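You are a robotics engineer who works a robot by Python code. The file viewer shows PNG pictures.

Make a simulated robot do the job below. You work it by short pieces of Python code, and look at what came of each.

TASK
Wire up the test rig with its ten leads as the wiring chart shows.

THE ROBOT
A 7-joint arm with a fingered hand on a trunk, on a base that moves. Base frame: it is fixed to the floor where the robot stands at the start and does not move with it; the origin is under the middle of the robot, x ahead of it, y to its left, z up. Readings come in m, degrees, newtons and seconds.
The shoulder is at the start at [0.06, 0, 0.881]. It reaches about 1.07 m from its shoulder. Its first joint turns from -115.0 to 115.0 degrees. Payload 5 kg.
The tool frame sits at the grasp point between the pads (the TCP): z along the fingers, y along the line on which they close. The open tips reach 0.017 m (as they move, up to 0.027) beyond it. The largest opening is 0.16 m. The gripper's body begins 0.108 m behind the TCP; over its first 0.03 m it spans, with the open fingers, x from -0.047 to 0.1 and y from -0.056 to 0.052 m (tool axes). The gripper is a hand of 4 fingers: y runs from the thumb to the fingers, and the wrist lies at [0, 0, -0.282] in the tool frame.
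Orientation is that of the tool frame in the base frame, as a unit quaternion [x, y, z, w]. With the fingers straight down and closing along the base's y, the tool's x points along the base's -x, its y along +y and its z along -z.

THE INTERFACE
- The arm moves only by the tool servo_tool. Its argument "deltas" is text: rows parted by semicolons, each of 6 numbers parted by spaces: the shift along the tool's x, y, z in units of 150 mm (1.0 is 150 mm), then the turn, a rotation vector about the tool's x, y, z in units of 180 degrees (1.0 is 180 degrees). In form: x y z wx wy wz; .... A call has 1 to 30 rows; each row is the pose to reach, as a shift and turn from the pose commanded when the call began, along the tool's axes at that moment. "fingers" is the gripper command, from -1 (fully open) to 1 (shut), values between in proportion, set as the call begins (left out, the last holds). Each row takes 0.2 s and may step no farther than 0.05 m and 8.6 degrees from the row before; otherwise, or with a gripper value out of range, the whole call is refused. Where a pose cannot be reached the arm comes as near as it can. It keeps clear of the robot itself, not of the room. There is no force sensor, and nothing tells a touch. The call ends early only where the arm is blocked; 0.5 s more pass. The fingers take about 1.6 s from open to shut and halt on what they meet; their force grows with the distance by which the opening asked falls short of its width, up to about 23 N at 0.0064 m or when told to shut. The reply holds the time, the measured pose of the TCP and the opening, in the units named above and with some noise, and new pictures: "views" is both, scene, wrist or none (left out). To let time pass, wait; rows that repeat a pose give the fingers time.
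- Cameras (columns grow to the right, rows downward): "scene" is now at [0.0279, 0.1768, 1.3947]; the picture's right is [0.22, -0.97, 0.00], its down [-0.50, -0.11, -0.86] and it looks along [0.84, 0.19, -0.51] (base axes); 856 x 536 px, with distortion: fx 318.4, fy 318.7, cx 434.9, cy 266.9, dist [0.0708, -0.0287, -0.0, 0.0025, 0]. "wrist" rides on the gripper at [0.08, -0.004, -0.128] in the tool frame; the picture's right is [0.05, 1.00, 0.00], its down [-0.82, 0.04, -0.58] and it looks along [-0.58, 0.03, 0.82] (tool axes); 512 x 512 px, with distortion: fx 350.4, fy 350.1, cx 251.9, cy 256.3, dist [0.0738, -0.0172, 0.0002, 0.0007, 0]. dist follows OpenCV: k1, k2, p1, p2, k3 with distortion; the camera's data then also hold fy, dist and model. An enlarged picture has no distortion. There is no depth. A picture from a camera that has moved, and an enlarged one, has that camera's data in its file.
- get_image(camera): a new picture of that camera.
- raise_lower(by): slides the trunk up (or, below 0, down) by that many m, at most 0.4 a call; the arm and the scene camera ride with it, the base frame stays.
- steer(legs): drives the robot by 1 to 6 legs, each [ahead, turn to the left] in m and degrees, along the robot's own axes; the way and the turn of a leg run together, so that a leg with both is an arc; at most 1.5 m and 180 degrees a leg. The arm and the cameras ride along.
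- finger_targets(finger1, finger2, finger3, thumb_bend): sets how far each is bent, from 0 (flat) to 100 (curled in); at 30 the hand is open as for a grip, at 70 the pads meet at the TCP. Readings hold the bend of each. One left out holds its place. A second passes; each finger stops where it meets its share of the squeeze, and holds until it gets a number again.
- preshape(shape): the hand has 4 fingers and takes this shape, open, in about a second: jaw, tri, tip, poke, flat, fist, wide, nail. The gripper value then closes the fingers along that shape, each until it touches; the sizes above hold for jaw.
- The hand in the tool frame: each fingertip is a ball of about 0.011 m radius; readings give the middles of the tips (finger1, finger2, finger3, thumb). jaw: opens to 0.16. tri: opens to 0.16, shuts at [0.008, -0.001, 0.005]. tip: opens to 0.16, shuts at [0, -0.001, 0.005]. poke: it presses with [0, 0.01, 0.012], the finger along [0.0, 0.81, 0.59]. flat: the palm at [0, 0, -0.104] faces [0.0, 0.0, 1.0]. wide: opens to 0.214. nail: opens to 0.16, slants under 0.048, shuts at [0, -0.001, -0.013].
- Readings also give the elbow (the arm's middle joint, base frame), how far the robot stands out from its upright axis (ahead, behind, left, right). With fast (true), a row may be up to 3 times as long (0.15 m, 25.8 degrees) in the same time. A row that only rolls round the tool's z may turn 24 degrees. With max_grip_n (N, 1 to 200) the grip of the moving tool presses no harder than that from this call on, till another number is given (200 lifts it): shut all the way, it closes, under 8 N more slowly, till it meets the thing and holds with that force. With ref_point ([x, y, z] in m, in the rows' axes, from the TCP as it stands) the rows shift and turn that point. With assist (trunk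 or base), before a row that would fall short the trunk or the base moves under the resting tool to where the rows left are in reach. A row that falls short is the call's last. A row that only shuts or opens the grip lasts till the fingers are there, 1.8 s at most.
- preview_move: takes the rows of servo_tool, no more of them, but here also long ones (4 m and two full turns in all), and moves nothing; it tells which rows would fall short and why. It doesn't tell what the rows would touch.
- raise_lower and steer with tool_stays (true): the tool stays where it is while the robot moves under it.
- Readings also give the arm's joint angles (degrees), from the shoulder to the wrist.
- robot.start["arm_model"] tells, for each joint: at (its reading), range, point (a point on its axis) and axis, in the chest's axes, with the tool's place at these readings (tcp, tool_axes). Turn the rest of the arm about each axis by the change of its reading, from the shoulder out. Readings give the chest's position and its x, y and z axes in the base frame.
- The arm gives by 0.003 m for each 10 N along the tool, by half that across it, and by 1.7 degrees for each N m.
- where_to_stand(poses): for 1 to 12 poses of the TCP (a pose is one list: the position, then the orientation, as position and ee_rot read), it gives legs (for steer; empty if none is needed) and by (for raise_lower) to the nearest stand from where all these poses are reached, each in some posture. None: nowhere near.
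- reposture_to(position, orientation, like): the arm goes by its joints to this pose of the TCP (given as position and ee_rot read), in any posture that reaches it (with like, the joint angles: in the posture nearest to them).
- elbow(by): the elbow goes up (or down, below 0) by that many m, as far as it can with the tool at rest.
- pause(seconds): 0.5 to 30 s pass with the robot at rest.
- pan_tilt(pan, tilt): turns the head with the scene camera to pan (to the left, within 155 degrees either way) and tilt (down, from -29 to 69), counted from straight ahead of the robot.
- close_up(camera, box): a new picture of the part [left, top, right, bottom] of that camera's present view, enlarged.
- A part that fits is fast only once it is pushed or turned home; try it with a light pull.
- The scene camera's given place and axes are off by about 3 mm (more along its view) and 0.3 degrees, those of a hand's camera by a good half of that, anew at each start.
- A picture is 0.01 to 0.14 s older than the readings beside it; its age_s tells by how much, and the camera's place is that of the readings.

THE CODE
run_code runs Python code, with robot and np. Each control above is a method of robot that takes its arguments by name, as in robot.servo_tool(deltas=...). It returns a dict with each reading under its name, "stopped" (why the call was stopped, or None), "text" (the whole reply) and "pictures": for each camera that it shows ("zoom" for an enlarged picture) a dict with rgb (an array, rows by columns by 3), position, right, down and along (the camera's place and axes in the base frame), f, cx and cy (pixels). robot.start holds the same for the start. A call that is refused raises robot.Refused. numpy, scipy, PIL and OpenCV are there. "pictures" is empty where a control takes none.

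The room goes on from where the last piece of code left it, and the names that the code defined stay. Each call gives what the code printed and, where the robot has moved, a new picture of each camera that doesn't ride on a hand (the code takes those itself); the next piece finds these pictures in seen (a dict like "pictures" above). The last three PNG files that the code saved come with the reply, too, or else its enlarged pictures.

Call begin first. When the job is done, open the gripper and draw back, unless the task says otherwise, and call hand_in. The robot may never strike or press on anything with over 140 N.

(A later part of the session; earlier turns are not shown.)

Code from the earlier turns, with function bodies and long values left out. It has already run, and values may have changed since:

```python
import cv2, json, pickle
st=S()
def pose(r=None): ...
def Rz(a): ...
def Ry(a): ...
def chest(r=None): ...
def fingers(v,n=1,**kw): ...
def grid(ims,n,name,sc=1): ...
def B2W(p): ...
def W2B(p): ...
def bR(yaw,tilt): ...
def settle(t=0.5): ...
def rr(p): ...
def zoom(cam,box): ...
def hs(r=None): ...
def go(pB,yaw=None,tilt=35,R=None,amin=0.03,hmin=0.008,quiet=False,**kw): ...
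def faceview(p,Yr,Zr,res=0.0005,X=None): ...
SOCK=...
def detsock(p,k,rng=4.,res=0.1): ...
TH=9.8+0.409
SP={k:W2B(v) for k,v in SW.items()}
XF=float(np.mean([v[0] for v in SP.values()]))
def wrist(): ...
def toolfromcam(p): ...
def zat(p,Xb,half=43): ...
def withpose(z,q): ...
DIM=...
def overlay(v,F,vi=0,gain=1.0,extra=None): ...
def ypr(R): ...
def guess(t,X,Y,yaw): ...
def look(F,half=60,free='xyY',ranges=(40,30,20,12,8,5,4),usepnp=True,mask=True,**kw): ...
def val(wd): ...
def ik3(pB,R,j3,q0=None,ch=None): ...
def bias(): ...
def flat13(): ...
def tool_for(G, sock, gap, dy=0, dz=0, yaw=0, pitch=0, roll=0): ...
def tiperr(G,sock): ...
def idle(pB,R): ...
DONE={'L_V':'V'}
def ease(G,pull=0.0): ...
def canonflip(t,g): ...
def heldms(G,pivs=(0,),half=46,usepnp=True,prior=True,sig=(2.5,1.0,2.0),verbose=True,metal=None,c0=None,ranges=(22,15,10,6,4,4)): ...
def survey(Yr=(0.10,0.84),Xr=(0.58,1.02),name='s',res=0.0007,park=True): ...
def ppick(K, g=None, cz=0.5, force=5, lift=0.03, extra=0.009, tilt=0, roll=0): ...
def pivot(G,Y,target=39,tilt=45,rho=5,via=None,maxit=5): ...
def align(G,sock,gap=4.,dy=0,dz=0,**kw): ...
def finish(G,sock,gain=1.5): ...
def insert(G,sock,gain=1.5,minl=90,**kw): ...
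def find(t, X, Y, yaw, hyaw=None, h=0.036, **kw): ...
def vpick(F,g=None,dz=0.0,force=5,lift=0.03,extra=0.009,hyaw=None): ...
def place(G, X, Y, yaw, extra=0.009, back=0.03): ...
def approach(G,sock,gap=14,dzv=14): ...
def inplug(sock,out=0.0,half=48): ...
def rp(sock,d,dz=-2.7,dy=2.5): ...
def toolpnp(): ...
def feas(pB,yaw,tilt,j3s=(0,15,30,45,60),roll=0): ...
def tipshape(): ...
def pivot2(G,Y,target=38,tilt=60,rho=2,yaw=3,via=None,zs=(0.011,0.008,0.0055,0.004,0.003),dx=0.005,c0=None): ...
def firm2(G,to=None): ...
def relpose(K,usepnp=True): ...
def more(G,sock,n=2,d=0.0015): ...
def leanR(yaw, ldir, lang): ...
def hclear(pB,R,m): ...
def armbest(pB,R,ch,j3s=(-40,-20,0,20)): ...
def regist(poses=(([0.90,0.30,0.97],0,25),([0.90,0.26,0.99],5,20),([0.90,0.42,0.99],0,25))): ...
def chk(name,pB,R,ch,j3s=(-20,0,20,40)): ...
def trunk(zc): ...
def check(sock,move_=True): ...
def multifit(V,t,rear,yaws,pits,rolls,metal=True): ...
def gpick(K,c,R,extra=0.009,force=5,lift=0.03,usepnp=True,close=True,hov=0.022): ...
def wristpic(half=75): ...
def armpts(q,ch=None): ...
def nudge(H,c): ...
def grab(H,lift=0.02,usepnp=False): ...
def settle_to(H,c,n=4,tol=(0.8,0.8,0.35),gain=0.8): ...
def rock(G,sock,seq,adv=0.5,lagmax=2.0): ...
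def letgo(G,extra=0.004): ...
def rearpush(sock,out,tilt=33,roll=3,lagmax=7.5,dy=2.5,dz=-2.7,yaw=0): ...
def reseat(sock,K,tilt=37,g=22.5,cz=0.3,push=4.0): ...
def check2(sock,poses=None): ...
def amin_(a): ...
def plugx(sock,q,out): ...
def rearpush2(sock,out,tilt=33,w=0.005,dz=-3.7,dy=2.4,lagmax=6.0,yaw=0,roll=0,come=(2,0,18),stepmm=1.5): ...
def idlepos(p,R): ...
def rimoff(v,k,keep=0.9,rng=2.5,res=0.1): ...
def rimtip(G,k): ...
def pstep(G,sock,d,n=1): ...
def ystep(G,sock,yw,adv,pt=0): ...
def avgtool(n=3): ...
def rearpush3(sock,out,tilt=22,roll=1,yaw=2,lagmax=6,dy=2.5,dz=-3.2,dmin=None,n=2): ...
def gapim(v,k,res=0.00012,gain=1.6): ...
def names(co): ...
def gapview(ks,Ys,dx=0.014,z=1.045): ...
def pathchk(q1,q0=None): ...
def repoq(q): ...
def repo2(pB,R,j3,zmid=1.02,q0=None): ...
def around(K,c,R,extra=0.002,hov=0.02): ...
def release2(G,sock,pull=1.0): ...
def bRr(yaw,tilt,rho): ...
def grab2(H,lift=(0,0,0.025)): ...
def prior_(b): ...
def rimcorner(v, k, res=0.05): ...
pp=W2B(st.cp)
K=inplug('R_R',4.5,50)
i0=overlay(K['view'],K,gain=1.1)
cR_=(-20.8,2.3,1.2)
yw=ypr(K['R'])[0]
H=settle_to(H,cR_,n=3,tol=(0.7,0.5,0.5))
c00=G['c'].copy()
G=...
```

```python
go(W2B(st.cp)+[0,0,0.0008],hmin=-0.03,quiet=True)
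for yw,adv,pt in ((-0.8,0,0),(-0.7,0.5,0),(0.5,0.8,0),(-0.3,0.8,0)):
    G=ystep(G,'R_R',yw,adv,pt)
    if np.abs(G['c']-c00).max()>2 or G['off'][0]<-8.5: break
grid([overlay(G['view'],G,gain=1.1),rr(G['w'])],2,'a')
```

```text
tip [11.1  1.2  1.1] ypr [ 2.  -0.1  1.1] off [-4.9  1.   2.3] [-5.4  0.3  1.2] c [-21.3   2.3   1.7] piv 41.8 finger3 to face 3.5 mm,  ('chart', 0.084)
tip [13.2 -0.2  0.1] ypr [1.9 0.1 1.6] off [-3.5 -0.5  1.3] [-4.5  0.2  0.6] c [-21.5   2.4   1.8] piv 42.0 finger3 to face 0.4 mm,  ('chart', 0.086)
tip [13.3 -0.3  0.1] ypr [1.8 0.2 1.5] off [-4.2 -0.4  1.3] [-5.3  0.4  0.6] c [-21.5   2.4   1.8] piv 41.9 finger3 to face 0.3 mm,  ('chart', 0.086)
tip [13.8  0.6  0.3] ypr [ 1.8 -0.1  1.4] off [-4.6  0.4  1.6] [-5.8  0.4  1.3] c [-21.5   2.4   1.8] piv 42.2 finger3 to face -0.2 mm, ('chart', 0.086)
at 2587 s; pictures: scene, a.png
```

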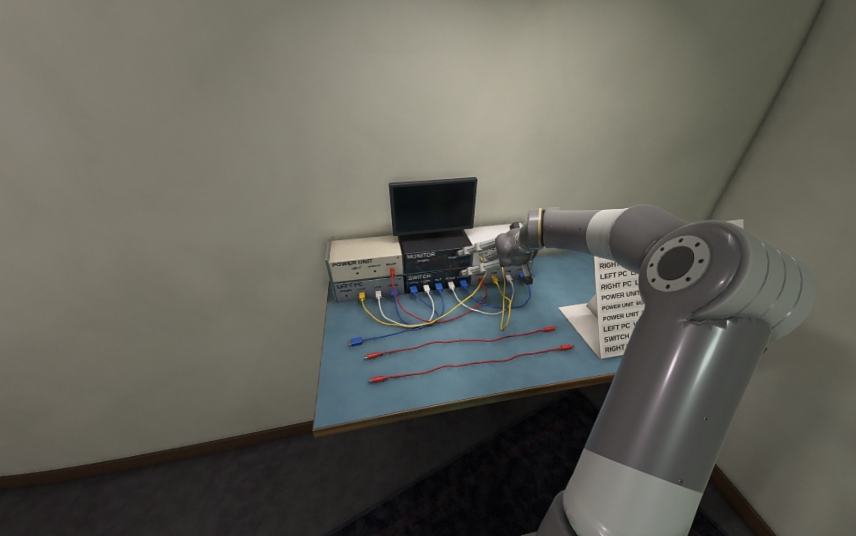

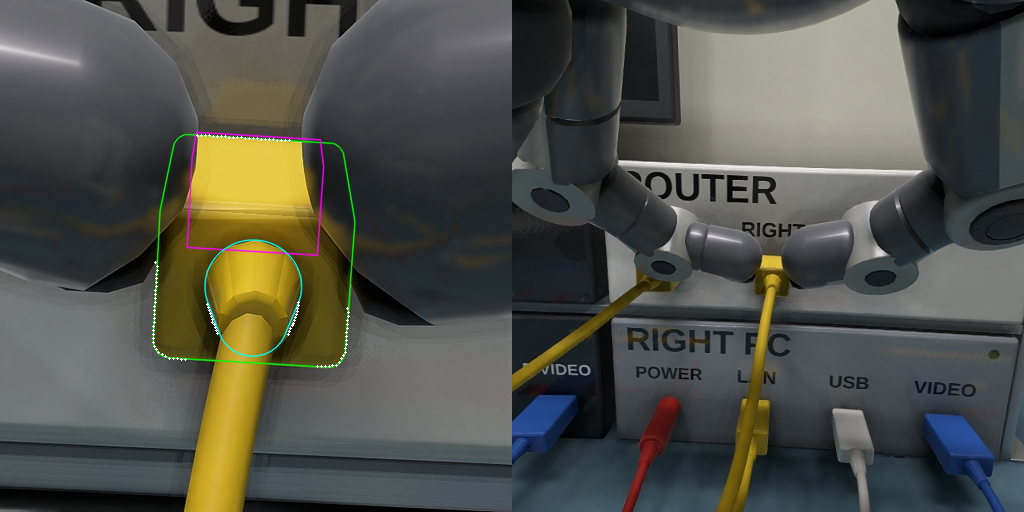

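```python
release2(G,'R_R'); go([0.925,0.30,1.01],0,20,quiet=True,hmin=0.002); fingers(val(0.09),max_grip_n=200); flat13()
K=inplug('R_R',0,50); K2=inplug('R_L',0,50); DONE['R_R']='L'
go([0.86,0.40,1.06],0,20,quiet=True); survey(park=True)
```

```text
after light pull [13.2  0.3  0.3] [0.1 0.5 1.1]
L front [0.9943 0.278  0.9529] yaw,pitchup,roll [ 1.1 -0.4  0.8] med 0.20 inl 164/169
R_R front vs face mm [ 0.9  0.8 -0.2]
L front [0.994  0.3283 0.9531] yaw,pitchup,roll [ 1.3 -1.2  1.2] med 0.20 inl 163/168
R_L front vs face mm [0.6 0.9 0. ]
q [  74.   10.   37.   68.  -38.  107. -133.]
at 2603 s; pictures: scene, s.png
```

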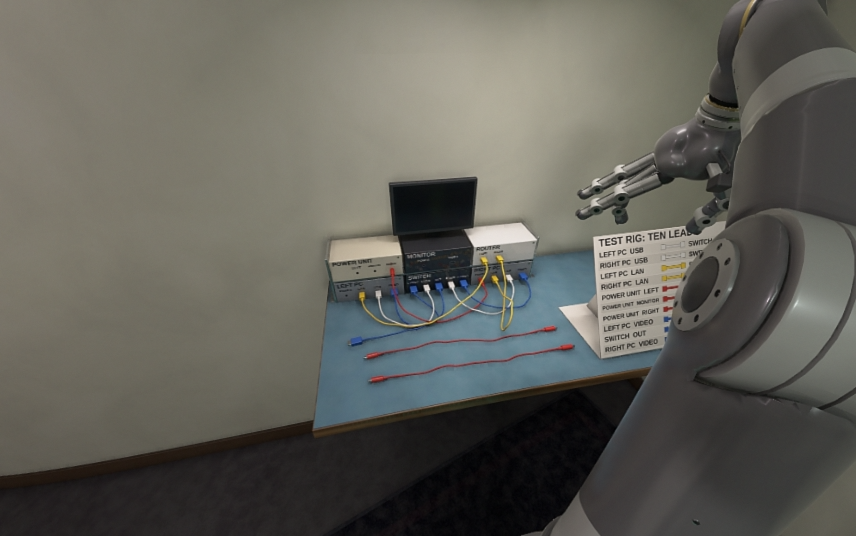

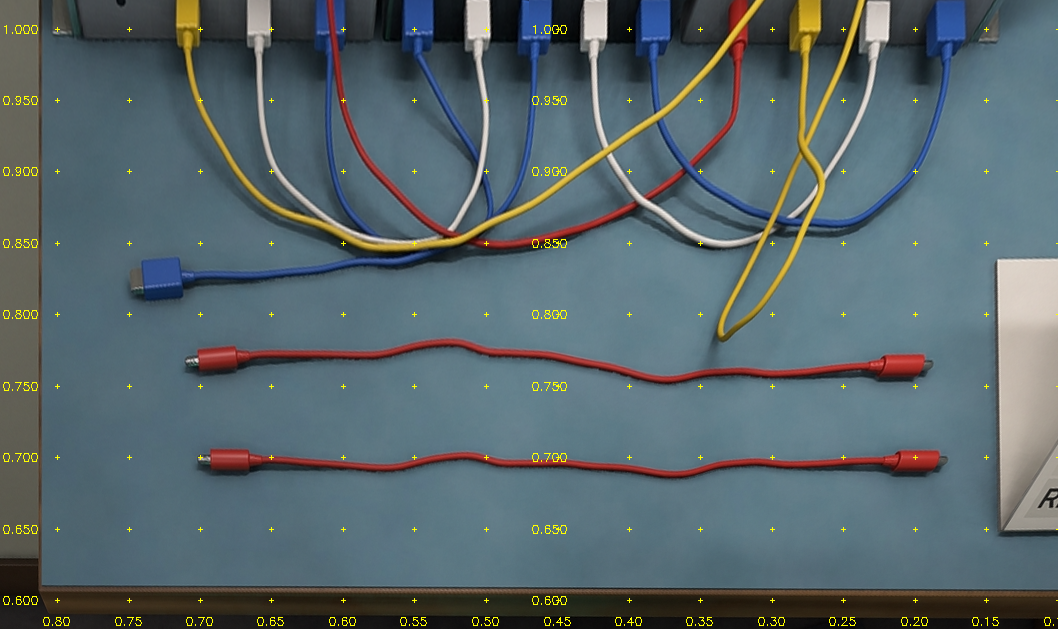

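```python
go([0.74,0.40,1.12],0,15,quiet=True); go([0.82,0.66,1.02],15,25,step=0.02)
Rp_=bRr(80,41,6.5); pp=np.array([0.824,0.719,0.857]); print(idlepos(pp,Rp_))
chk('pick',pp,Rp_,chest(),(40,60,75,90,105)); chk('hover',[0.82,0.715,0.96],bRr(75,32,5),chest(),(40,60,75,90,105))
for j in (75,90): print(ik3([0.82,0.715,0.96],bRr(75,32,5),j).round(0))
```

```text
at [0.8182 0.6597 1.0194] q [ 41.  12.  63. 105. -32.  53. -89.] arm ('rig', 0.276) err [-1.8 -0.3 -0.6]
[array([0.6931, 0.7074, 0.8639]), array([0.7699, 0.733 , 0.8588]), array([0.706 , 0.7525, 0.9033]), array([0.8796, 0.7119, 0.8479])]
pick  | 40: j4 99 j5 10 j6 53 j7 166 ta113 | 60: j4 99 j5 -12 j6 50 j7 -174 ta113 | 75: j4 99 j5 -38 j6 53 j7 -156 ta113 | 90: j4 99 j5 -67 j6 65 j7 -143 ta113 | 105: j4 99 j5 -93 j6 84 j7 -139 ta50 hand-chart 0.398
hover  | 40: j4 94 j5 0 j6 64 j7 -178 ri182 | 60: j4 94 j5 -15 j6 62 j7 -166 ri182 | 75: j4 94 j5 -33 j6 64 j7 -154 ri182 | 90: j4 94 j5 -57 j6 72 j7 -141 ri182 | 105: j4 94 j5 -84 j6 88 j7 -134 ta178 hand-chart 0.411
[  44.   43.   75.   95.  -33.   64. -154.]
[  46.   58.   90.   95.  -58.   72. -141.]
at 2610 s; pictures: scene
```

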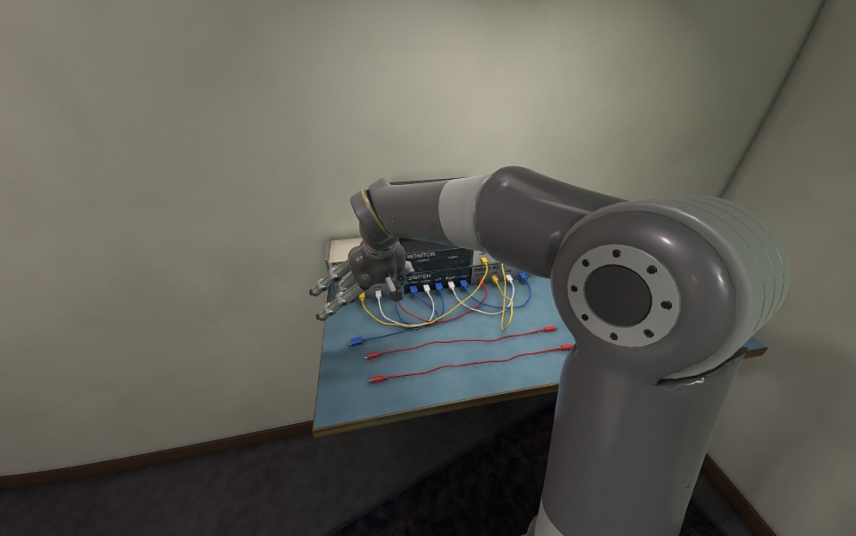

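```python
fingers(val(0.028),3,max_grip_n=200); flat13()
repo2([0.82,0.715,0.97],bRr(75,32,5),84)
go([0.824,0.719,0.897],R=bRr(82,30,6.5),step=0.015,hmin=-0.005)
F=look(guess('V',0.825,0.74,90),70,ranges=(50,35,25,15,10,6,4),usepnp=False); grid([overlay(F['view'],F,gain=1.2),rr(F['w'])],2,'a')
print(idlepos(W2B(F['p']-F['R'][:,0]*0.022),bRr(80,41,6.5)))
```

```text
to [0.8162 0.6974 1.02  ] [  44.   29.   76.   95.  -39.   68. -121.] 47.07704562350998 0.24 0.138
   at [0.8149 0.6959 1.0204] q [  44.   29.   76.   96.  -38.   66. -121.] [-1.  -1.8  0.4]
to [0.8201 0.7153 0.97  ] [  46.   50.   84.   94.  -46.   69. -147.] 25.01489885748714 0.188 0.101
   at [0.8215 0.7151 0.9696] q [  46.   50.   82.   95.  -45.   68. -148.] [ 1.4  0.1 -0.4]
at [0.8229 0.7181 0.8967] q [  40.   57.   77.   93.  -50.   69. -154.] arm ('rig', 0.132) err [-1.1 -0.9 -0.3]
V front [0.8196 0.7384 0.8562] yaw,pitchup,roll [95.3 -0.   0. ] med 0.25 inl 175/208
[array([0.6919, 0.706 , 0.8629]), array([0.797 , 0.713 , 0.8683]), array([0.7034, 0.749 , 0.9023]), array([0.8482, 0.7023, 0.8632])]
at 2619 s; pictures: scene, a.png
```

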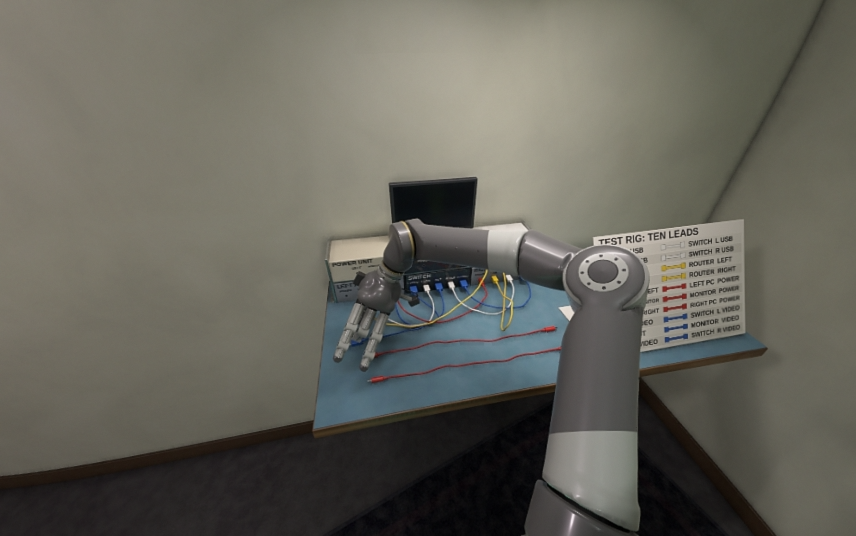

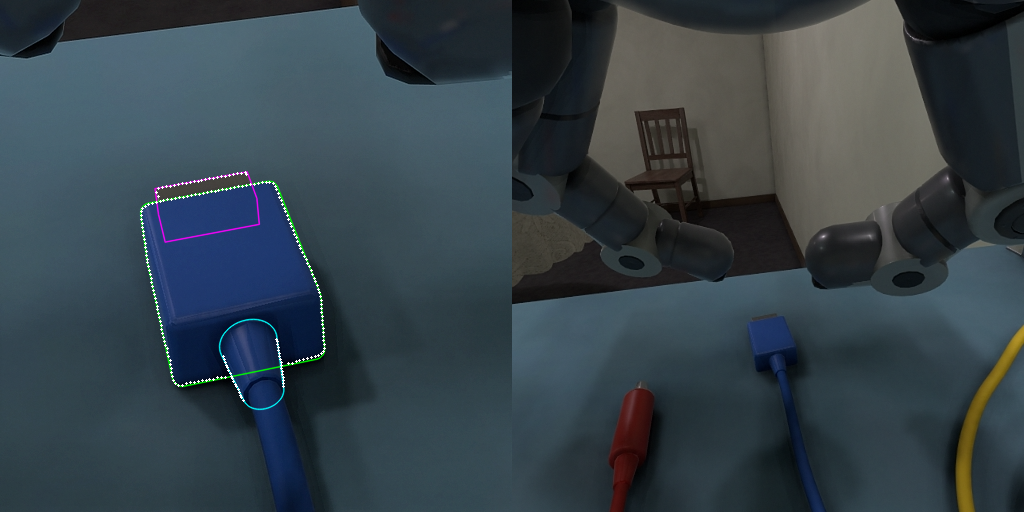

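```python
R1_=bRr(76,15,3); p=W2B(F['p']-F['R'][:,0]*0.0165+R1_[:,1]*0.002); p[2]=0.8563
fingers(val(0.026),2,max_grip_n=200); flat13()
go(p+[0,0,0.017],R=R1_,hmin=-0.03,step=0.01,quiet=True); b=bias()*0.7; print(idlepos(p,R1_))
go(p-b,hmin=-0.03,step=0.004,quiet=True); fingers(1,3,max_grip_n=5); hs(); go(p-b+[0.002,0.004,0.003],hmin=-0.03,step=0.003,quiet=True); go(p-b+[0.002,0.004,0.0],hmin=-0.03,step=0.003,quiet=True)
fingers(val(0.024),2,max_grip_n=200); flat13(); go(p+[0,-0.002,0.036],R=bRr(76,30,6.5),hmin=-0.03,step=0.008,quiet=True)
F=look(guess('V',p[0]+0.007,p[1]+0.022,77),70,ranges=(50,35,25,15,10,6,4),usepnp=False); grid([overlay(F['view'],F,gain=1.2),rr(F['w'])],2,'a')
print(idlepos(W2B(F['p']-F['R'][:,0]*0.023),bRr(ypr(F['R'])[0],41,6.5)))
```

```text
[array([0.6903, 0.7206, 0.8705]), array([0.7963, 0.7252, 0.868 ]), array([0.7037, 0.7768, 0.8857]), array([0.8446, 0.7136, 0.8673])]
w 0.0123 bend [14.0, 72.0, 20.0, 57.0] [[0.0298, 0.1098, -0.0039], [0.0, 0.0148, -0.0121], [-0.0296, 0.1034, 0.0], [-0.0004, -0.02, -0.0148]]
V front [0.8264 0.7434 0.8562] yaw,pitchup,roll [77.2 -0.   0. ] med 0.40 inl 188/192
[array([0.6904, 0.7161, 0.8627]), array([0.7996, 0.7187, 0.8674]), array([0.7053, 0.7597, 0.9017]), array([0.8446, 0.7066, 0.8642])]
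at 2631 s; pictures: scene, a.png
```

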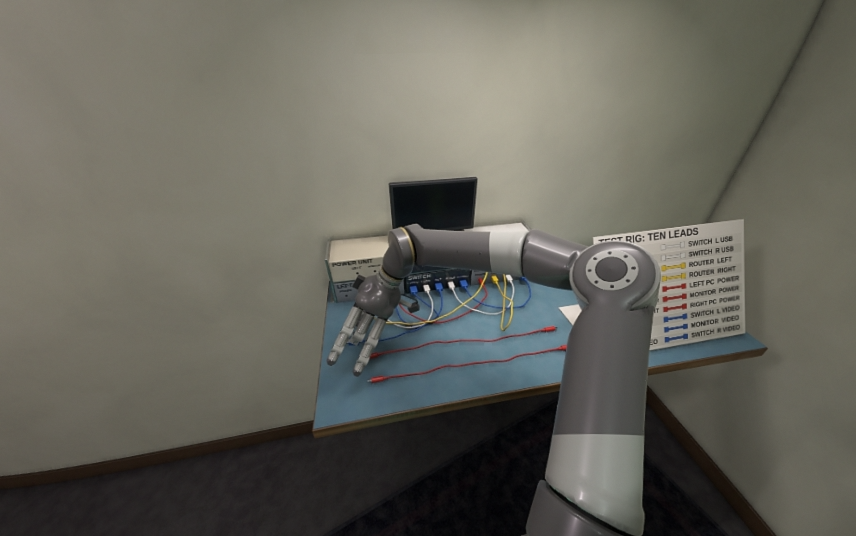

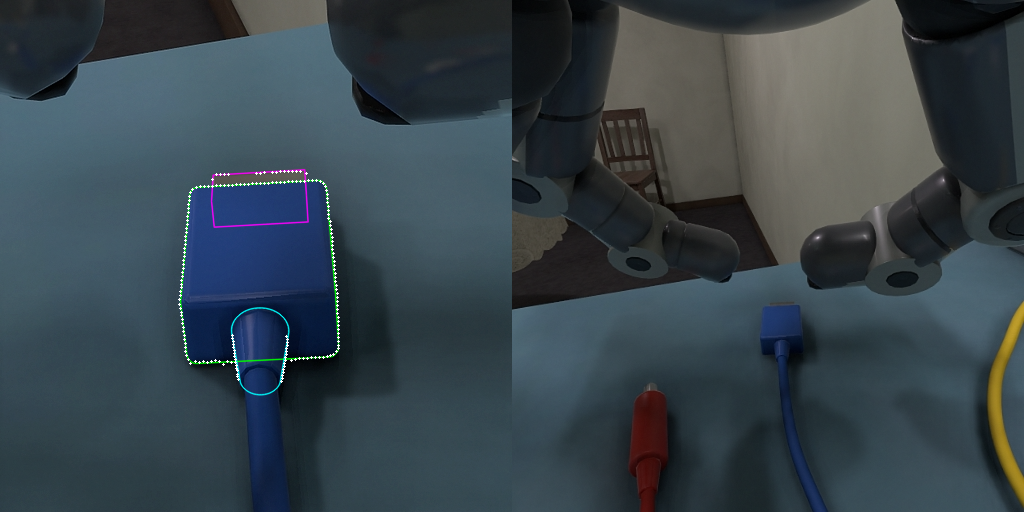

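```python
cV=(-22.8,2.4,0.0)
H=gpick(F,cV,bRr(74.5,39,5.7),usepnp=False,close=False,extra=0.004); H=settle_to(H,cV,tol=(0.6,0.7,0.5)); i0=overlay(H['view'],H,gain=1.2)
if H['inl']>120 and np.abs(H['c']-cV).max()<1.0:
    G,ims=grab2(H); grid([i0]+ims,3,'a')
else: grid([i0,rr(H['w'])],2,'a')
```

```text
grasp err [ 0.4 -0.2  1. ] 0
  grasp err [-0.3 -0.9 -0.3] 0
ypr [77.  -0.  -0.1] inl 162/175 c [-23.9   3.7  -0.8] piv 39.4 side 2.6 roll 5.9 off [-1.4 -1.5  0.1] pnp 0
ypr [77.   0.7 -0. ] inl 164/180 c [-22.8   3.6  -0.7] piv 38.8 side 2.7 roll 5.8 off [-1.  -0.6  0.5] pnp 0
ypr [76.9  0.7  0. ] inl 179/196 c [-22.6   2.5   0.2] piv 38.6 side 2.6 roll 5.8 off [-0.8 -1.4  0.1] pnp 0
ypr [78.   0.3  1.3] inl 120/138 c [-23.7   2.7   1. ] piv 39.2 side 3.5 roll 5.1 off [-3.3 -0.9  1.3] pnp 0
w 0.0102 bend [9.0, 72.0, 23.0, 57.0] [[0.0305, 0.1166, -0.0087], [0.0001, 0.0159, -0.0105], [-0.0296, 0.1004, 0.0016], [0.0004, -0.0199, -0.0137]]
ypr [77.4 -0.2  1.1] inl 128/129 c [-23.9   2.7   1.5] piv 39.7 side 3.1 roll 4.6 off [-1.7 -0.6 -0.3] pnp 0
w 0.1301 bend [3.0, 72.0, 0.0, 57.0] [[0.0301, 0.1217, -0.0115], [0.0005, 0.0154, -0.0107], [-0.0294, 0.126, -0.0163], [-0.0001, -0.0209, -0.0133]]
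at 2649 s; pictures: scene, a.png
```

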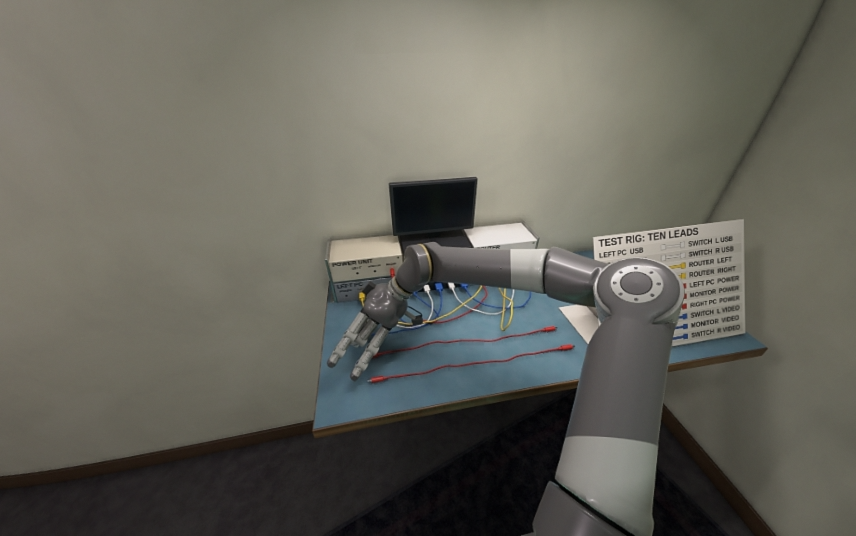

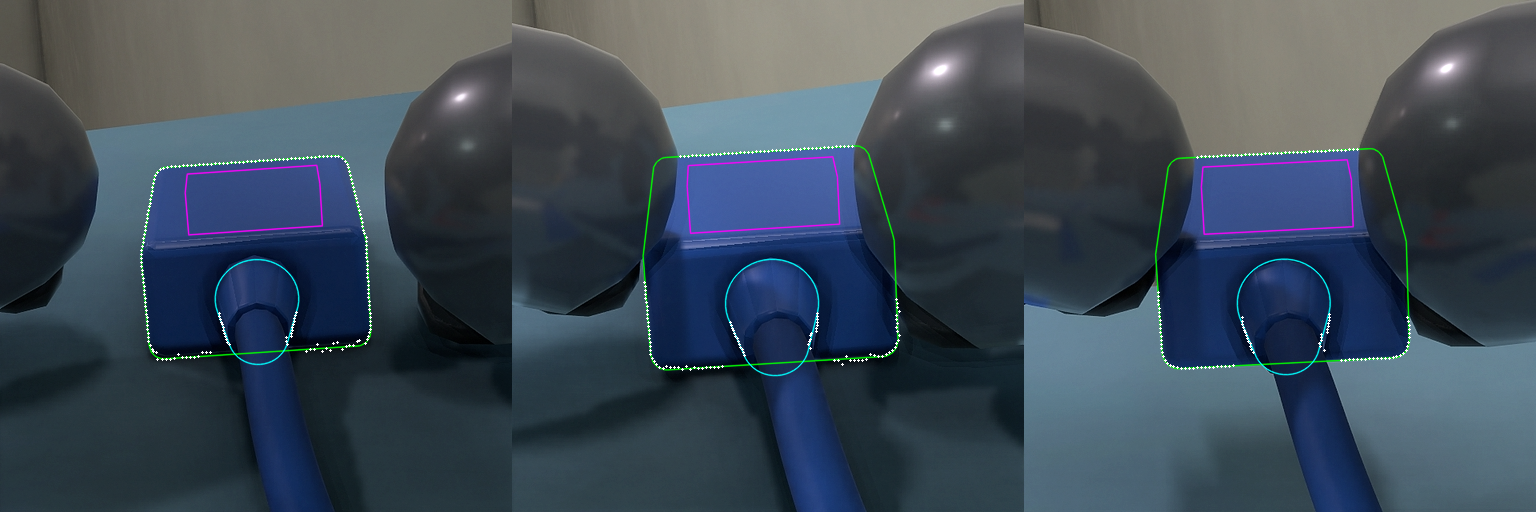

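```python
p=W2B(st.cp)-[0,0,0.025]
go(p+[0.002,0,0.008],R=bRr(70,39,4.8),step=0.006,hmin=-0.03,quiet=True); go(p+[0.002,0,0.0006],step=0.003,hmin=-0.03,quiet=True)
fingers(val(0.022),2,max_grip_n=200); flat13()
H=heldms(G,half=54,prior=False,sig=(1.5,1.5,1.5),usepnp=False); yw=ypr(H['R'])[0]
Rn=bRr(yw+1.5,39,5.5); go(W2B(st.cp),R=Rn,hmin=-0.03,quiet=True,astep=2)
H2=dict(H); H2['tR']=Rn.T@H['R']; H2['tp']=Rn.T@(H['p']-H['tool'][0]); H=heldms(H2,half=54,prior=False,sig=(1.5,1.5,1.5),usepnp=False)
H=settle_to(H,cV,tol=(0.6,0.7,0.5)); i0=overlay(H['view'],H,gain=1.2)
if H['inl']>120 and np.abs(H['c']-cV).max()<1.0:
    G,ims=grab2(H); grid([i0]+ims,3,'a')
else: grid([i0,rr(H['w'])],2,'a')
```

```text
ypr [74.9 -0.1 -0.1] inl 167/173 c [-24.    3.1   0.4] piv 39.8 side 4.9 roll 4.9 off [-1.5 -0.4 -0.3] pnp 0
ypr [74.8  0.  -0. ] inl 150/161 c [-25.1   3.4   1.2] piv 39.0 side -1.6 roll 5.5 off [-0.4 -1.5  0.2] pnp 0
ypr [74.7  0.1  0.2] inl 150/186 c [-22.9   1.9  -0.6] piv 38.9 side -1.7 roll 5.2 off [-0.3 -1.9 -0.5] pnp 0
ypr [74.9  0.7  0.1] inl 155/172 c [-23.4   2.8   0.7] piv 38.3 side -1.5 roll 5.3 off [-0.6 -0.2 -1. ] pnp 0
ypr [74.8  1.   0. ] inl 150/181 c [-22.3   2.2  -0.1] piv 38.1 side -1.5 roll 5.4 off [-1.1 -0.2  0.6] pnp 0
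ypr [72.7  0.1 -0.3] inl 110/130 c [-23.    2.2   0.8] piv 38.5 side -3.9 roll 6.4 off [-3.3 -1.7  0.7] pnp 0
w 0.0106 bend [7.0, 72.0, 21.0, 57.0] [[0.0296, 0.1177, -0.0087], [0.0002, 0.016, -0.0106], [-0.0303, 0.1011, 0.0012], [0.0003, -0.0198, -0.014]]
ypr [72.4  0.  -0.5] inl 124/125 c [-23.2   2.2   1.2] piv 38.8 side -4.0 roll 5.9 off [-0.1 -0.1 -1.3] pnp 0
w 0.1295 bend [3.0, 72.0, 0.0, 57.0] [[0.0301, 0.1214, -0.0114], [0.0002, 0.016, -0.0106], [-0.0299, 0.1256, -0.0158], [0.0, -0.0193, -0.0125]]
at 2668 s; pictures: scene, a.png
```

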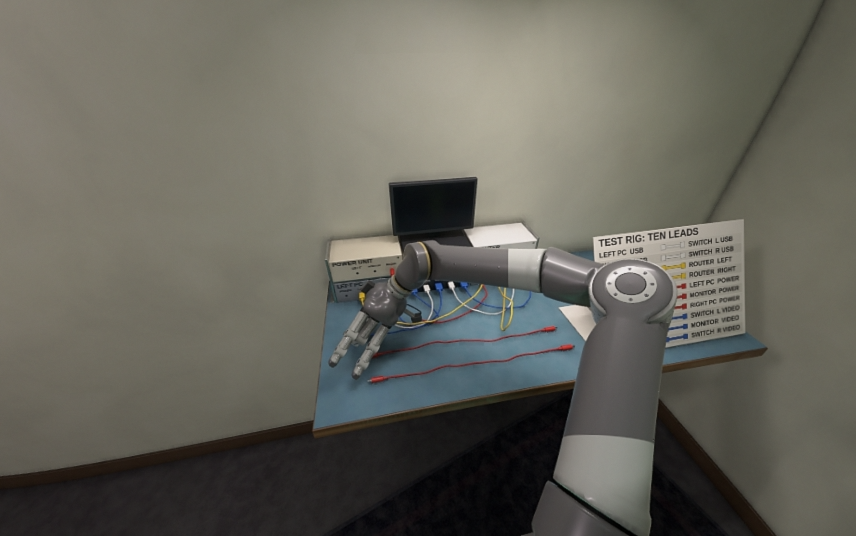

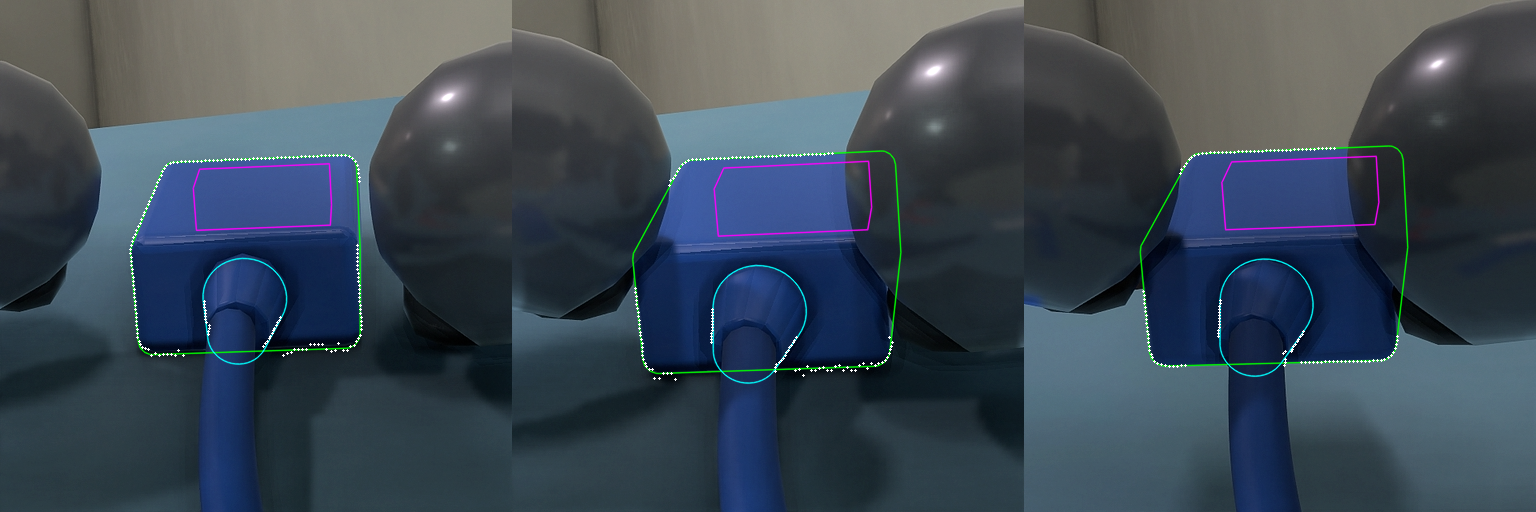

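```python
prior_(False)
go([0.82,0.67,0.94],R=bRr(65,38,4),step=0.012,hmin=-0.01,quiet=True); go([0.83,0.57,0.98],35,36,step=0.012); go([0.87,0.48,0.99],12,35,step=0.012)
p,R=tool_for(G,'M_V',45,dz=12); go(p,R=R,step=0.012)
G=heldms(G,(0,-4),sig=(1,1,1)); s=zoom('scene',[340,240,540,370]); grid([overlay(G['view'],G,gain=1.3),rr(G['w']),cv2.resize(s['rgb'],(788,512))],3,'a')
```

```text
at [0.8317 0.569  0.98  ] q [  75.   32.   89.  115.  -38.   38. -111.] arm ('table', 0.24) err [ 1.7 -1.   0. ]
at [0.8698 0.4803 0.9888] q [ 71.  23.  76. 111. -37.  35. -94.] arm ('rig', 0.232) err [-0.2  0.3 -1.2]
at [0.916  0.425  0.9658] q [ 65.  29.  66. 107. -38.  28. -87.] arm ('rig', 0.186) err [-0.1  0.1 -0.5]
ypr [-0.1 -0.1 -0.2] inl 132/137 c [-23.4   2.2   1.2] piv 38.6 side -4.1 roll 5.9 off [-1.   0.4 -0.6] pnp 0
at 2678 s; pictures: scene
```

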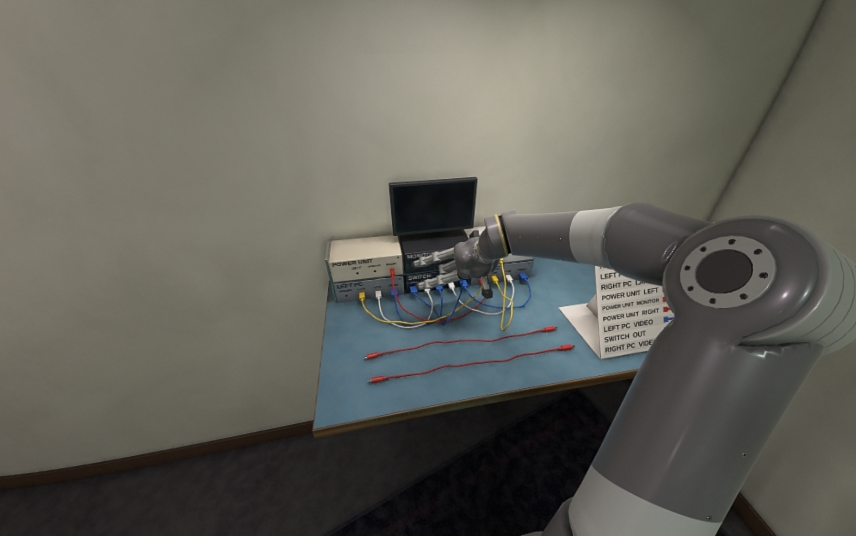

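```python
p,R=tool_for(G,'M_V',12,dz=-20); go(p,R=R,step=0.008,hmin=-0.01)
settle(); w=wrist(); v0=withpose(zat(w,SP['M_V']+[0,0,0.008],48),w); print(detsock(v0,'M_V',rng=3)[1:],SP['M_V'])
im=faceview(v0,(SP['M_V'][1]-0.022,SP['M_V'][1]+0.022),(SP['M_V'][2]-0.012,SP['M_V'][2]+0.03),0.0001,XF); grid([np.clip(im*1.5,0,255).astype(np.uint8),rr(w)],2,'b')
```

```text
at [0.9498 0.4245 0.9333] q [ 56.  34.  58. 102. -42.  26. -83.] arm ('rig', 0.141) err [ 0.8 -0.4 -1. ]
(1.3154648542404175, array([0.9933, 0.4225, 0.9533])) [0.9933 0.4227 0.9532]
at 2680 s; pictures: scene, b.png
```

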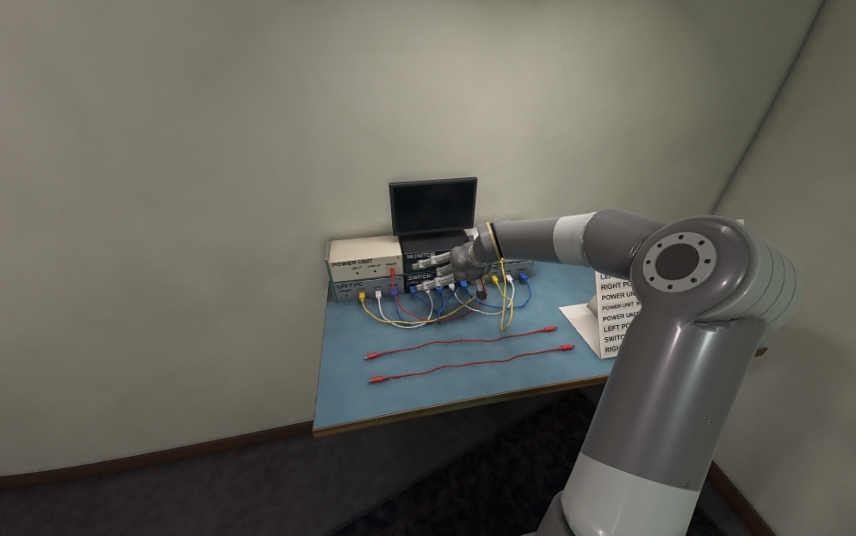

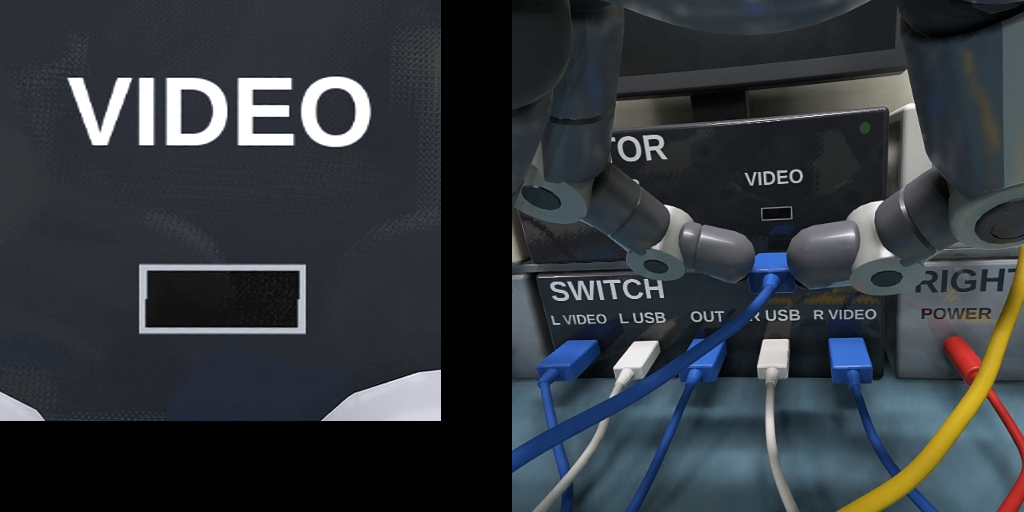

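```python
LAB={}
def labref(v,k,hy=0.011,z0=0.0135,z1=0.0245):
    P=detsock(v,k,rng=3)[2]; T=faceview(v,(P[1]-hy,P[1]+hy),(P[2]+z0,P[2]+z1),0.0001,XF).astype(np.float32).mean(2); LAB[k]=(T,hy,z0,z1); return T
def laboff(w,k,m=0.004):
    T,hy,z0,z1=LAB[k]; c=SP[k]; v=withpose(zat(w,c+[0,0,(z0+z1)/2],43),w)
    I=faceview(v,(c[1]-hy-m,c[1]+hy+m),(c[2]+z0-m,c[2]+z1+m),0.0001,XF).astype(np.float32).mean(2)
    s=cv2.matchTemplate(I,T,cv2.TM_CCOEFF_NORMED); i,j=np.unravel_index(s.argmax(),s.shape)
    return np.array([0,m*1000-j*0.1,m*1000-i*0.1]),float(s.max())
def labtip(G,k,verbose=True):
    H=heldms(G,usepnp=False,sig=(0.8,0.7,0.7),ranges=(12,8,6,4,4),verbose=False); o,s=laboff(H['w'],k); e=tiperr(H,k)-o; H['e']=e; H['s']=s
    if verbose: print('lab',np.round(o[1:],1),'%.2f'%s,'tip',np.round(e,2),'ypr',ypr(H['R']),'c',np.round(H['c'],1),'piv %.1f'%H['piv'],'off',np.round(H['off'],1),'inl',H['inl'],idle(W2B(H['tool'][0]),H['tool'][1])[:24])
    return H
def labalign(G,k,gap=3.5,n=4,**kw):
    p,R=tool_for(G,k,gap,**kw); go(p,R=R,step=0.005,hmin=-0.03,quiet=True)
    for i in range(n):
        G=labtip(G,k); e=G['e']
        if G['s']<0.6 or np.abs(e[1:]).max()<0.3 or i==n-1: break
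        go(W2B(st.cp)-np.array([0,e[1],e[2]])*0.00075,hmin=-0.03,quiet=True)
    return G
labref(v0,'M_V'); G=labalign(G,'M_V',yaw=0,pitch=0.5); grid([overlay(G['view'],G,gain=1.4),rr(G['w'])],2,'b')
```

```text
lab [ 0.1 -0.1] 0.99 tip [-3.48 -1.35 -0.33] ypr [-0.4  0.9 -0.1] c [-22.9   2.2   1.1] piv 38.2 off [ 0.5 -1.  -0.7] inl 136 finger3 to face 20.4 mm,
lab [-0.3  0.1] 0.99 tip [-3.65 -0.47 -0.3 ] ypr [-0.4  0.8 -0.1] c [-22.8   2.2   1.1] piv 38.2 off [ 0.4 -1.5 -0.7] inl 137 finger3 to face 20.2 mm,
lab [0.5 1.2] 0.99 tip [-4.36 -0.2   0.48] ypr [-0.3  0.9 -0.1] c [-22.8   2.2   1.1] piv 38.2 off [-0.3 -0.8  0.9] inl 136 finger3 to face 21.3 mm,
lab [-0.2 -0.1] 1.00 tip [-3.73  0.69  0.11] ypr [-0.4  0.8 -0.1] c [-22.8   2.2   1.1] piv 38.2 off [ 0.3 -0.7 -0.4] inl 136 finger3 to face 20.4 mm,
at 2684 s; pictures: scene, b.png
```

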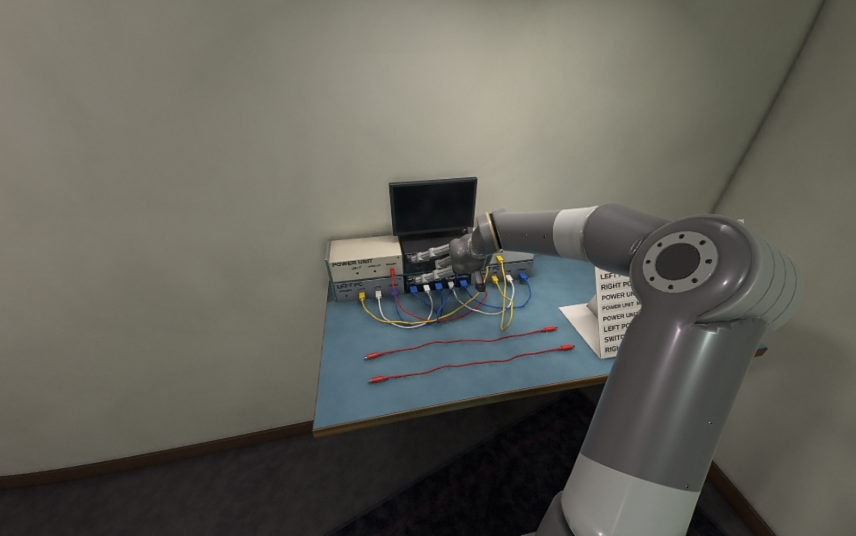

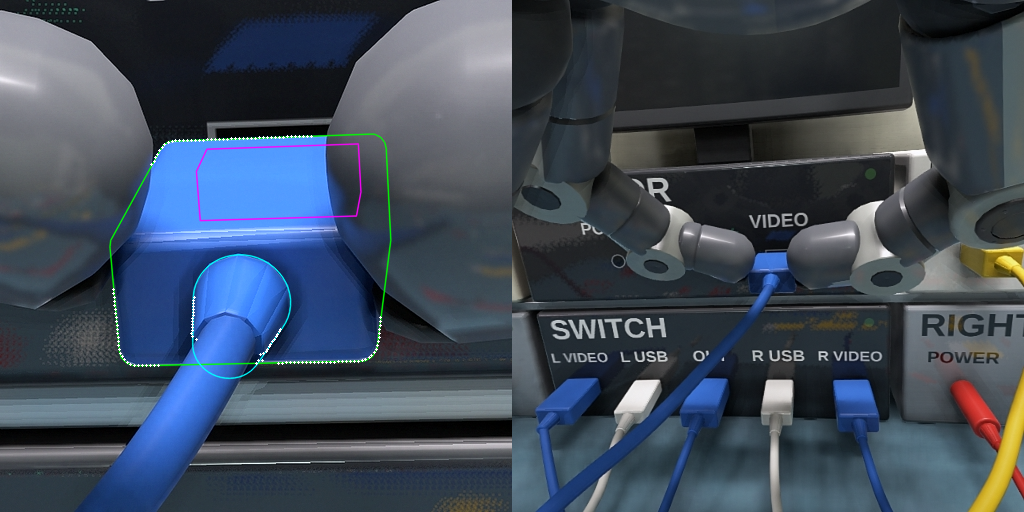

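```python
def labpush(G,k,n,d=1.8,lagmax=6.5,dz=0,slip=2.0):
    c00=G['c'].copy(); off0=G.get('off0',0.)
    for i in range(n):
        e=G['e']; corr=np.array([0,-e[1],-e[2]])*0.6 if e[0]<1.0 and G['s']>0.6 else np.array([0,0,dz])
        go(W2B(st.cp)+(np.array([d,0,0])+np.clip(corr,-0.6,0.6))/1000,step=0.001,hmin=-0.03,quiet=True); G=labtip(G,k); lag=off0-(G['off'][0]+W2B(pose()[0]-st.cp)[0]*1000)/2; G['off0']=off0; G['lag']=lag
        if lag>lagmax or np.abs(G['c']-c00).max()>slip or (G['e'][0]<1.2 and lag>3): break
    print('lag %.1f'%lag); return G
G=labpush(G,'M_V',9,lagmax=4.5); grid([overlay(G['view'],G,gain=1.4),rr(G['w'])],2,'b')
```

```text
lab [0.3 0.7] 0.99 tip [-3.11  0.11  0.03] ypr [-0.3  1.  -0.1] c [-22.7   2.2   1.1] piv 38.2 off [-0.8 -0.4  0.3] inl 135 finger3 to face 20.1 mm,
lab [-0.4 -0.5] 0.99 tip [-1.56 -0.18 -0.04] ypr [-0.4  0.7  0. ] c [-22.8   2.2   1.1] piv 38.3 off [-1.1 -1.3 -0.8] inl 136 finger3 to face 18.1 mm,
lab [ 0.3 -0.5] 0.99 tip [ 0.52 -0.32 -0.03] ypr [-0.3  0.9  0. ] c [-22.7   2.2   1. ] piv 38.2 off [-0.7 -0.9 -0.9] inl 136 finger3 to face 16.2 mm,
lab [0.5 0.5] 0.99 tip [ 1.42 -0.03  0.1 ] ypr [-0.8  0.9 -0.4] c [-22.6   2.2   1. ] piv 38.0 off [-1.5 -0.4  0.1] inl 136 finger3 to face 15.0 mm,
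lab [0.5 0.9] 0.99 tip [ 3.19  0.14 -0.12] ypr [-0.7  0.8 -0.3] c [-22.5   2.3   0.9] piv 38.2 off [-1.4 -0.2  0.2] inl 136 finger3 to face 13.2 mm,
lab [1.3 0. ] 0.99 tip [ 3.12  0.15 -0.01] ypr [-1.   0.6 -0.2] c [-22.5   2.3   0.9] piv 38.3 off [-3.3  0.8 -0.4] inl 135 finger3 to face 13.1 mm,
lab [-0.3 -0.1] 0.99 tip [ 4.6   0.16 -0.13] ypr [-0.9  1.  -0. ] c [-21.3   2.3   1.6] piv 38.0 off [-2.4 -0.9 -0.1] inl 141 finger3 to face 10.5 mm,
lab [0.1 0.2] 0.96 tip [ 4.78  1.11 -5.91] ypr [ 0.9 -8.6 -1.7] c [-18.2   2.2   3.3] piv 47.9 off [-0.1 -0.4  0.7] inl 57 finger3 to face 6.3 mm, 
lag 1.3
at 2693 s; pictures: scene, b.png
```

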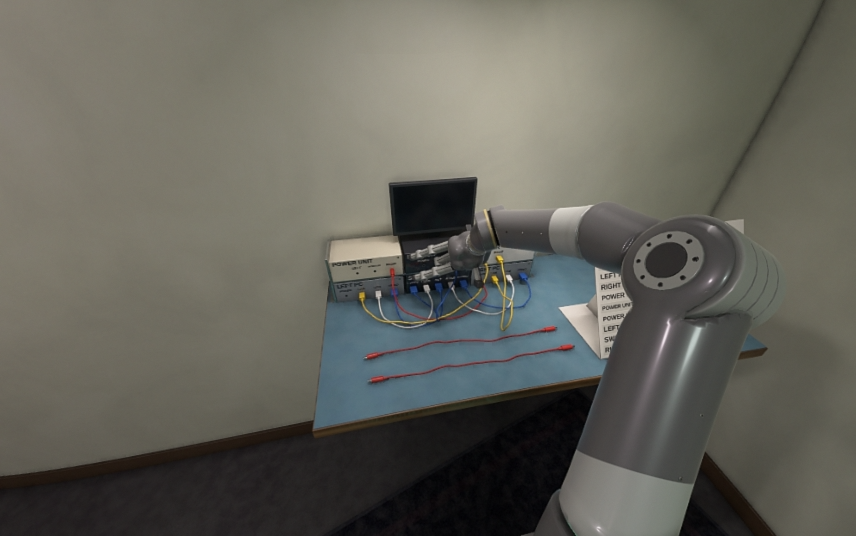

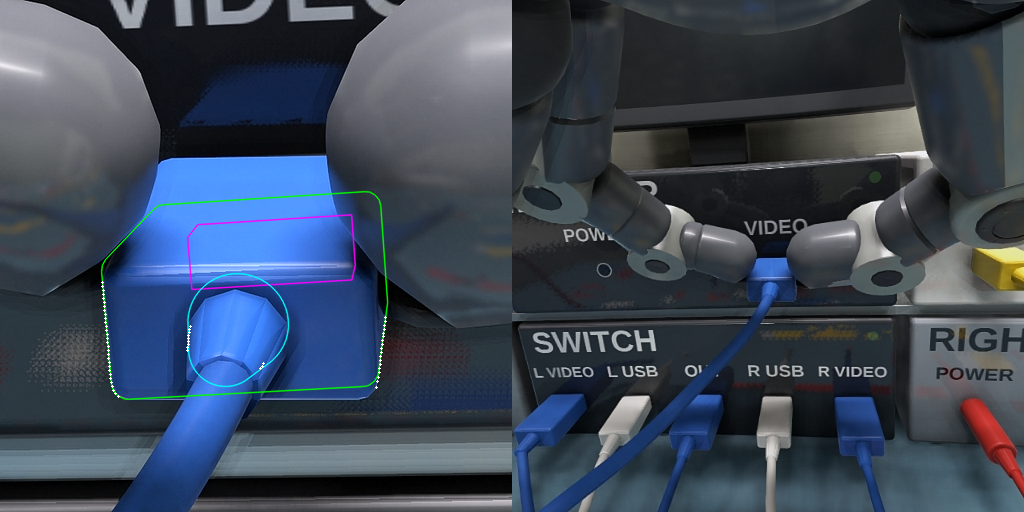

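```python
def refit(k,depth,half=50):
    settle(); w=wrist(); t,R=toolfromcam(w); t_=SOCK[k][0]
    K=dict(t=t_,d=DIM[t_],p=B2W(SP[k]-[(DIM[t_]['ML']-depth)/1000,0,0]),R=Rz(TH+0)@Ry(-1.5)); K['tp']=R.T@(K['p']-t); K['tR']=R.T@K['R']; a=K['tR'][:,0]; K['piv']=np.degrees(np.arctan2(a[2],-a[0]))
    K=heldms(K,usepnp=False,half=half,sig=(2,1.5,1.5)); return labtip(K,k) if k in LAB else K
G=refit('M_V',4.8); hs()
def labrock(G,k,seq,adv=0.5,lagmax=2.0,slip=1.8):
    pv=B2W(SP[k]); p0=st.cp.copy(); R0_=st.cR.copy(); c0=G['c'].copy(); s=0.0
    for yw,pt in seq:
        dR=Rz(TH)@Rz(yw)@Ry(-pt)@Rz(-TH); go(W2B(pv+dR@(p0-pv)+B2W([s/1000,0,0])),R=dR@R0_,step=0.002,astep=1.5,hmin=-0.03,quiet=True)
        G=labtip(G,k); lag=-(G['off'][0]+W2B(pose()[0]-st.cp)[0]*1000)/2
        if np.abs(G['c']-c0).max()>slip: print('slip'); break
        if lag<lagmax: s+=adv
    return G
G=labrock(G,'M_V',[(1.5,0),(3,0),(0,0),(-2,0),(1,0),(3,0),(0,0),(-2,0),(1,0)],adv=0.5,lagmax=1.9); grid([overlay(G['view'],G,gain=1.4),rr(G['w'])],2,'b')
```

```text
ypr [-0.8  2.5  0.8] inl 148/150 c [-17.6   2.5   2.5] piv 36.6 side -4.4 roll 5.0 off [-0.1 -0.4  0.6] pnp 0
lab [0.  0.2] 0.95 tip [ 5.    0.19 -0.09] ypr [-0.8  2.5  0.8] c [-17.6   2.5   2.5] piv 36.5 off [-0.1 -0.4  0.6] inl 159 finger3 to face 6.3 mm, 
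w 0.1299 bend [3.0, 72.0, 0.0, 57.0] [[0.0301, 0.1214, -0.0114], [0.0002, 0.0152, -0.0125], [-0.0299, 0.1256, -0.0158], [-0.0003, -0.0195, -0.0142]]
lab [0.4 0.3] 0.97 tip [ 3.77 -0.1   0.11] ypr [0.5 2.8 0.7] c [-17.7   2.5   2.6] piv 36.1 off [-1.5 -0.5  0.8] inl 158 finger3 to face 11.5 mm,
lab [ 0.1 -0.5] 0.96 tip [ 2.9  -0.21  0.32] ypr [2.1 2.7 0.7] c [-17.5   2.5   2.5] piv 36.2 off [-2.1 -1.   0.1] inl 156 finger3 to face 15.2 mm,
lab [0.2 0.4] 0.96 tip [3.8  0.06 0.16] ypr [-0.6  2.6  1. ] c [-17.4   2.5   2.5] piv 36.5 off [-1.7 -0.5  1. ] inl 158 finger3 to face 7.7 mm, 
lab [0.3 0.2] 0.97 tip [ 4.48 -0.05  0.02] ypr [-2.5  2.9  1. ] c [-16.4   2.4   2.5] piv 36.1 off [-0.6 -0.5  0.5] inl 165 finger3 to face 2.0 mm, 
lab [0.2 2. ] 0.96 tip [4.25 0.   0.08] ypr [0.  2.8 1. ] c [-16.4   2.4   2.6] piv 36.3 off [-1.2 -0.6  2.5] inl 162 finger3 to face 8.3 mm, 
lab [-0.2  0.7] 0.96 tip [ 3.8  -0.06  0.19] ypr [2.  3.4 0.4] c [-15.4   2.5   2.4] piv 35.5 off [-1.1 -1.   1. ] inl 165 finger3 to face 12.4 mm,
slip
at 2703 s; pictures: scene, b.png
```

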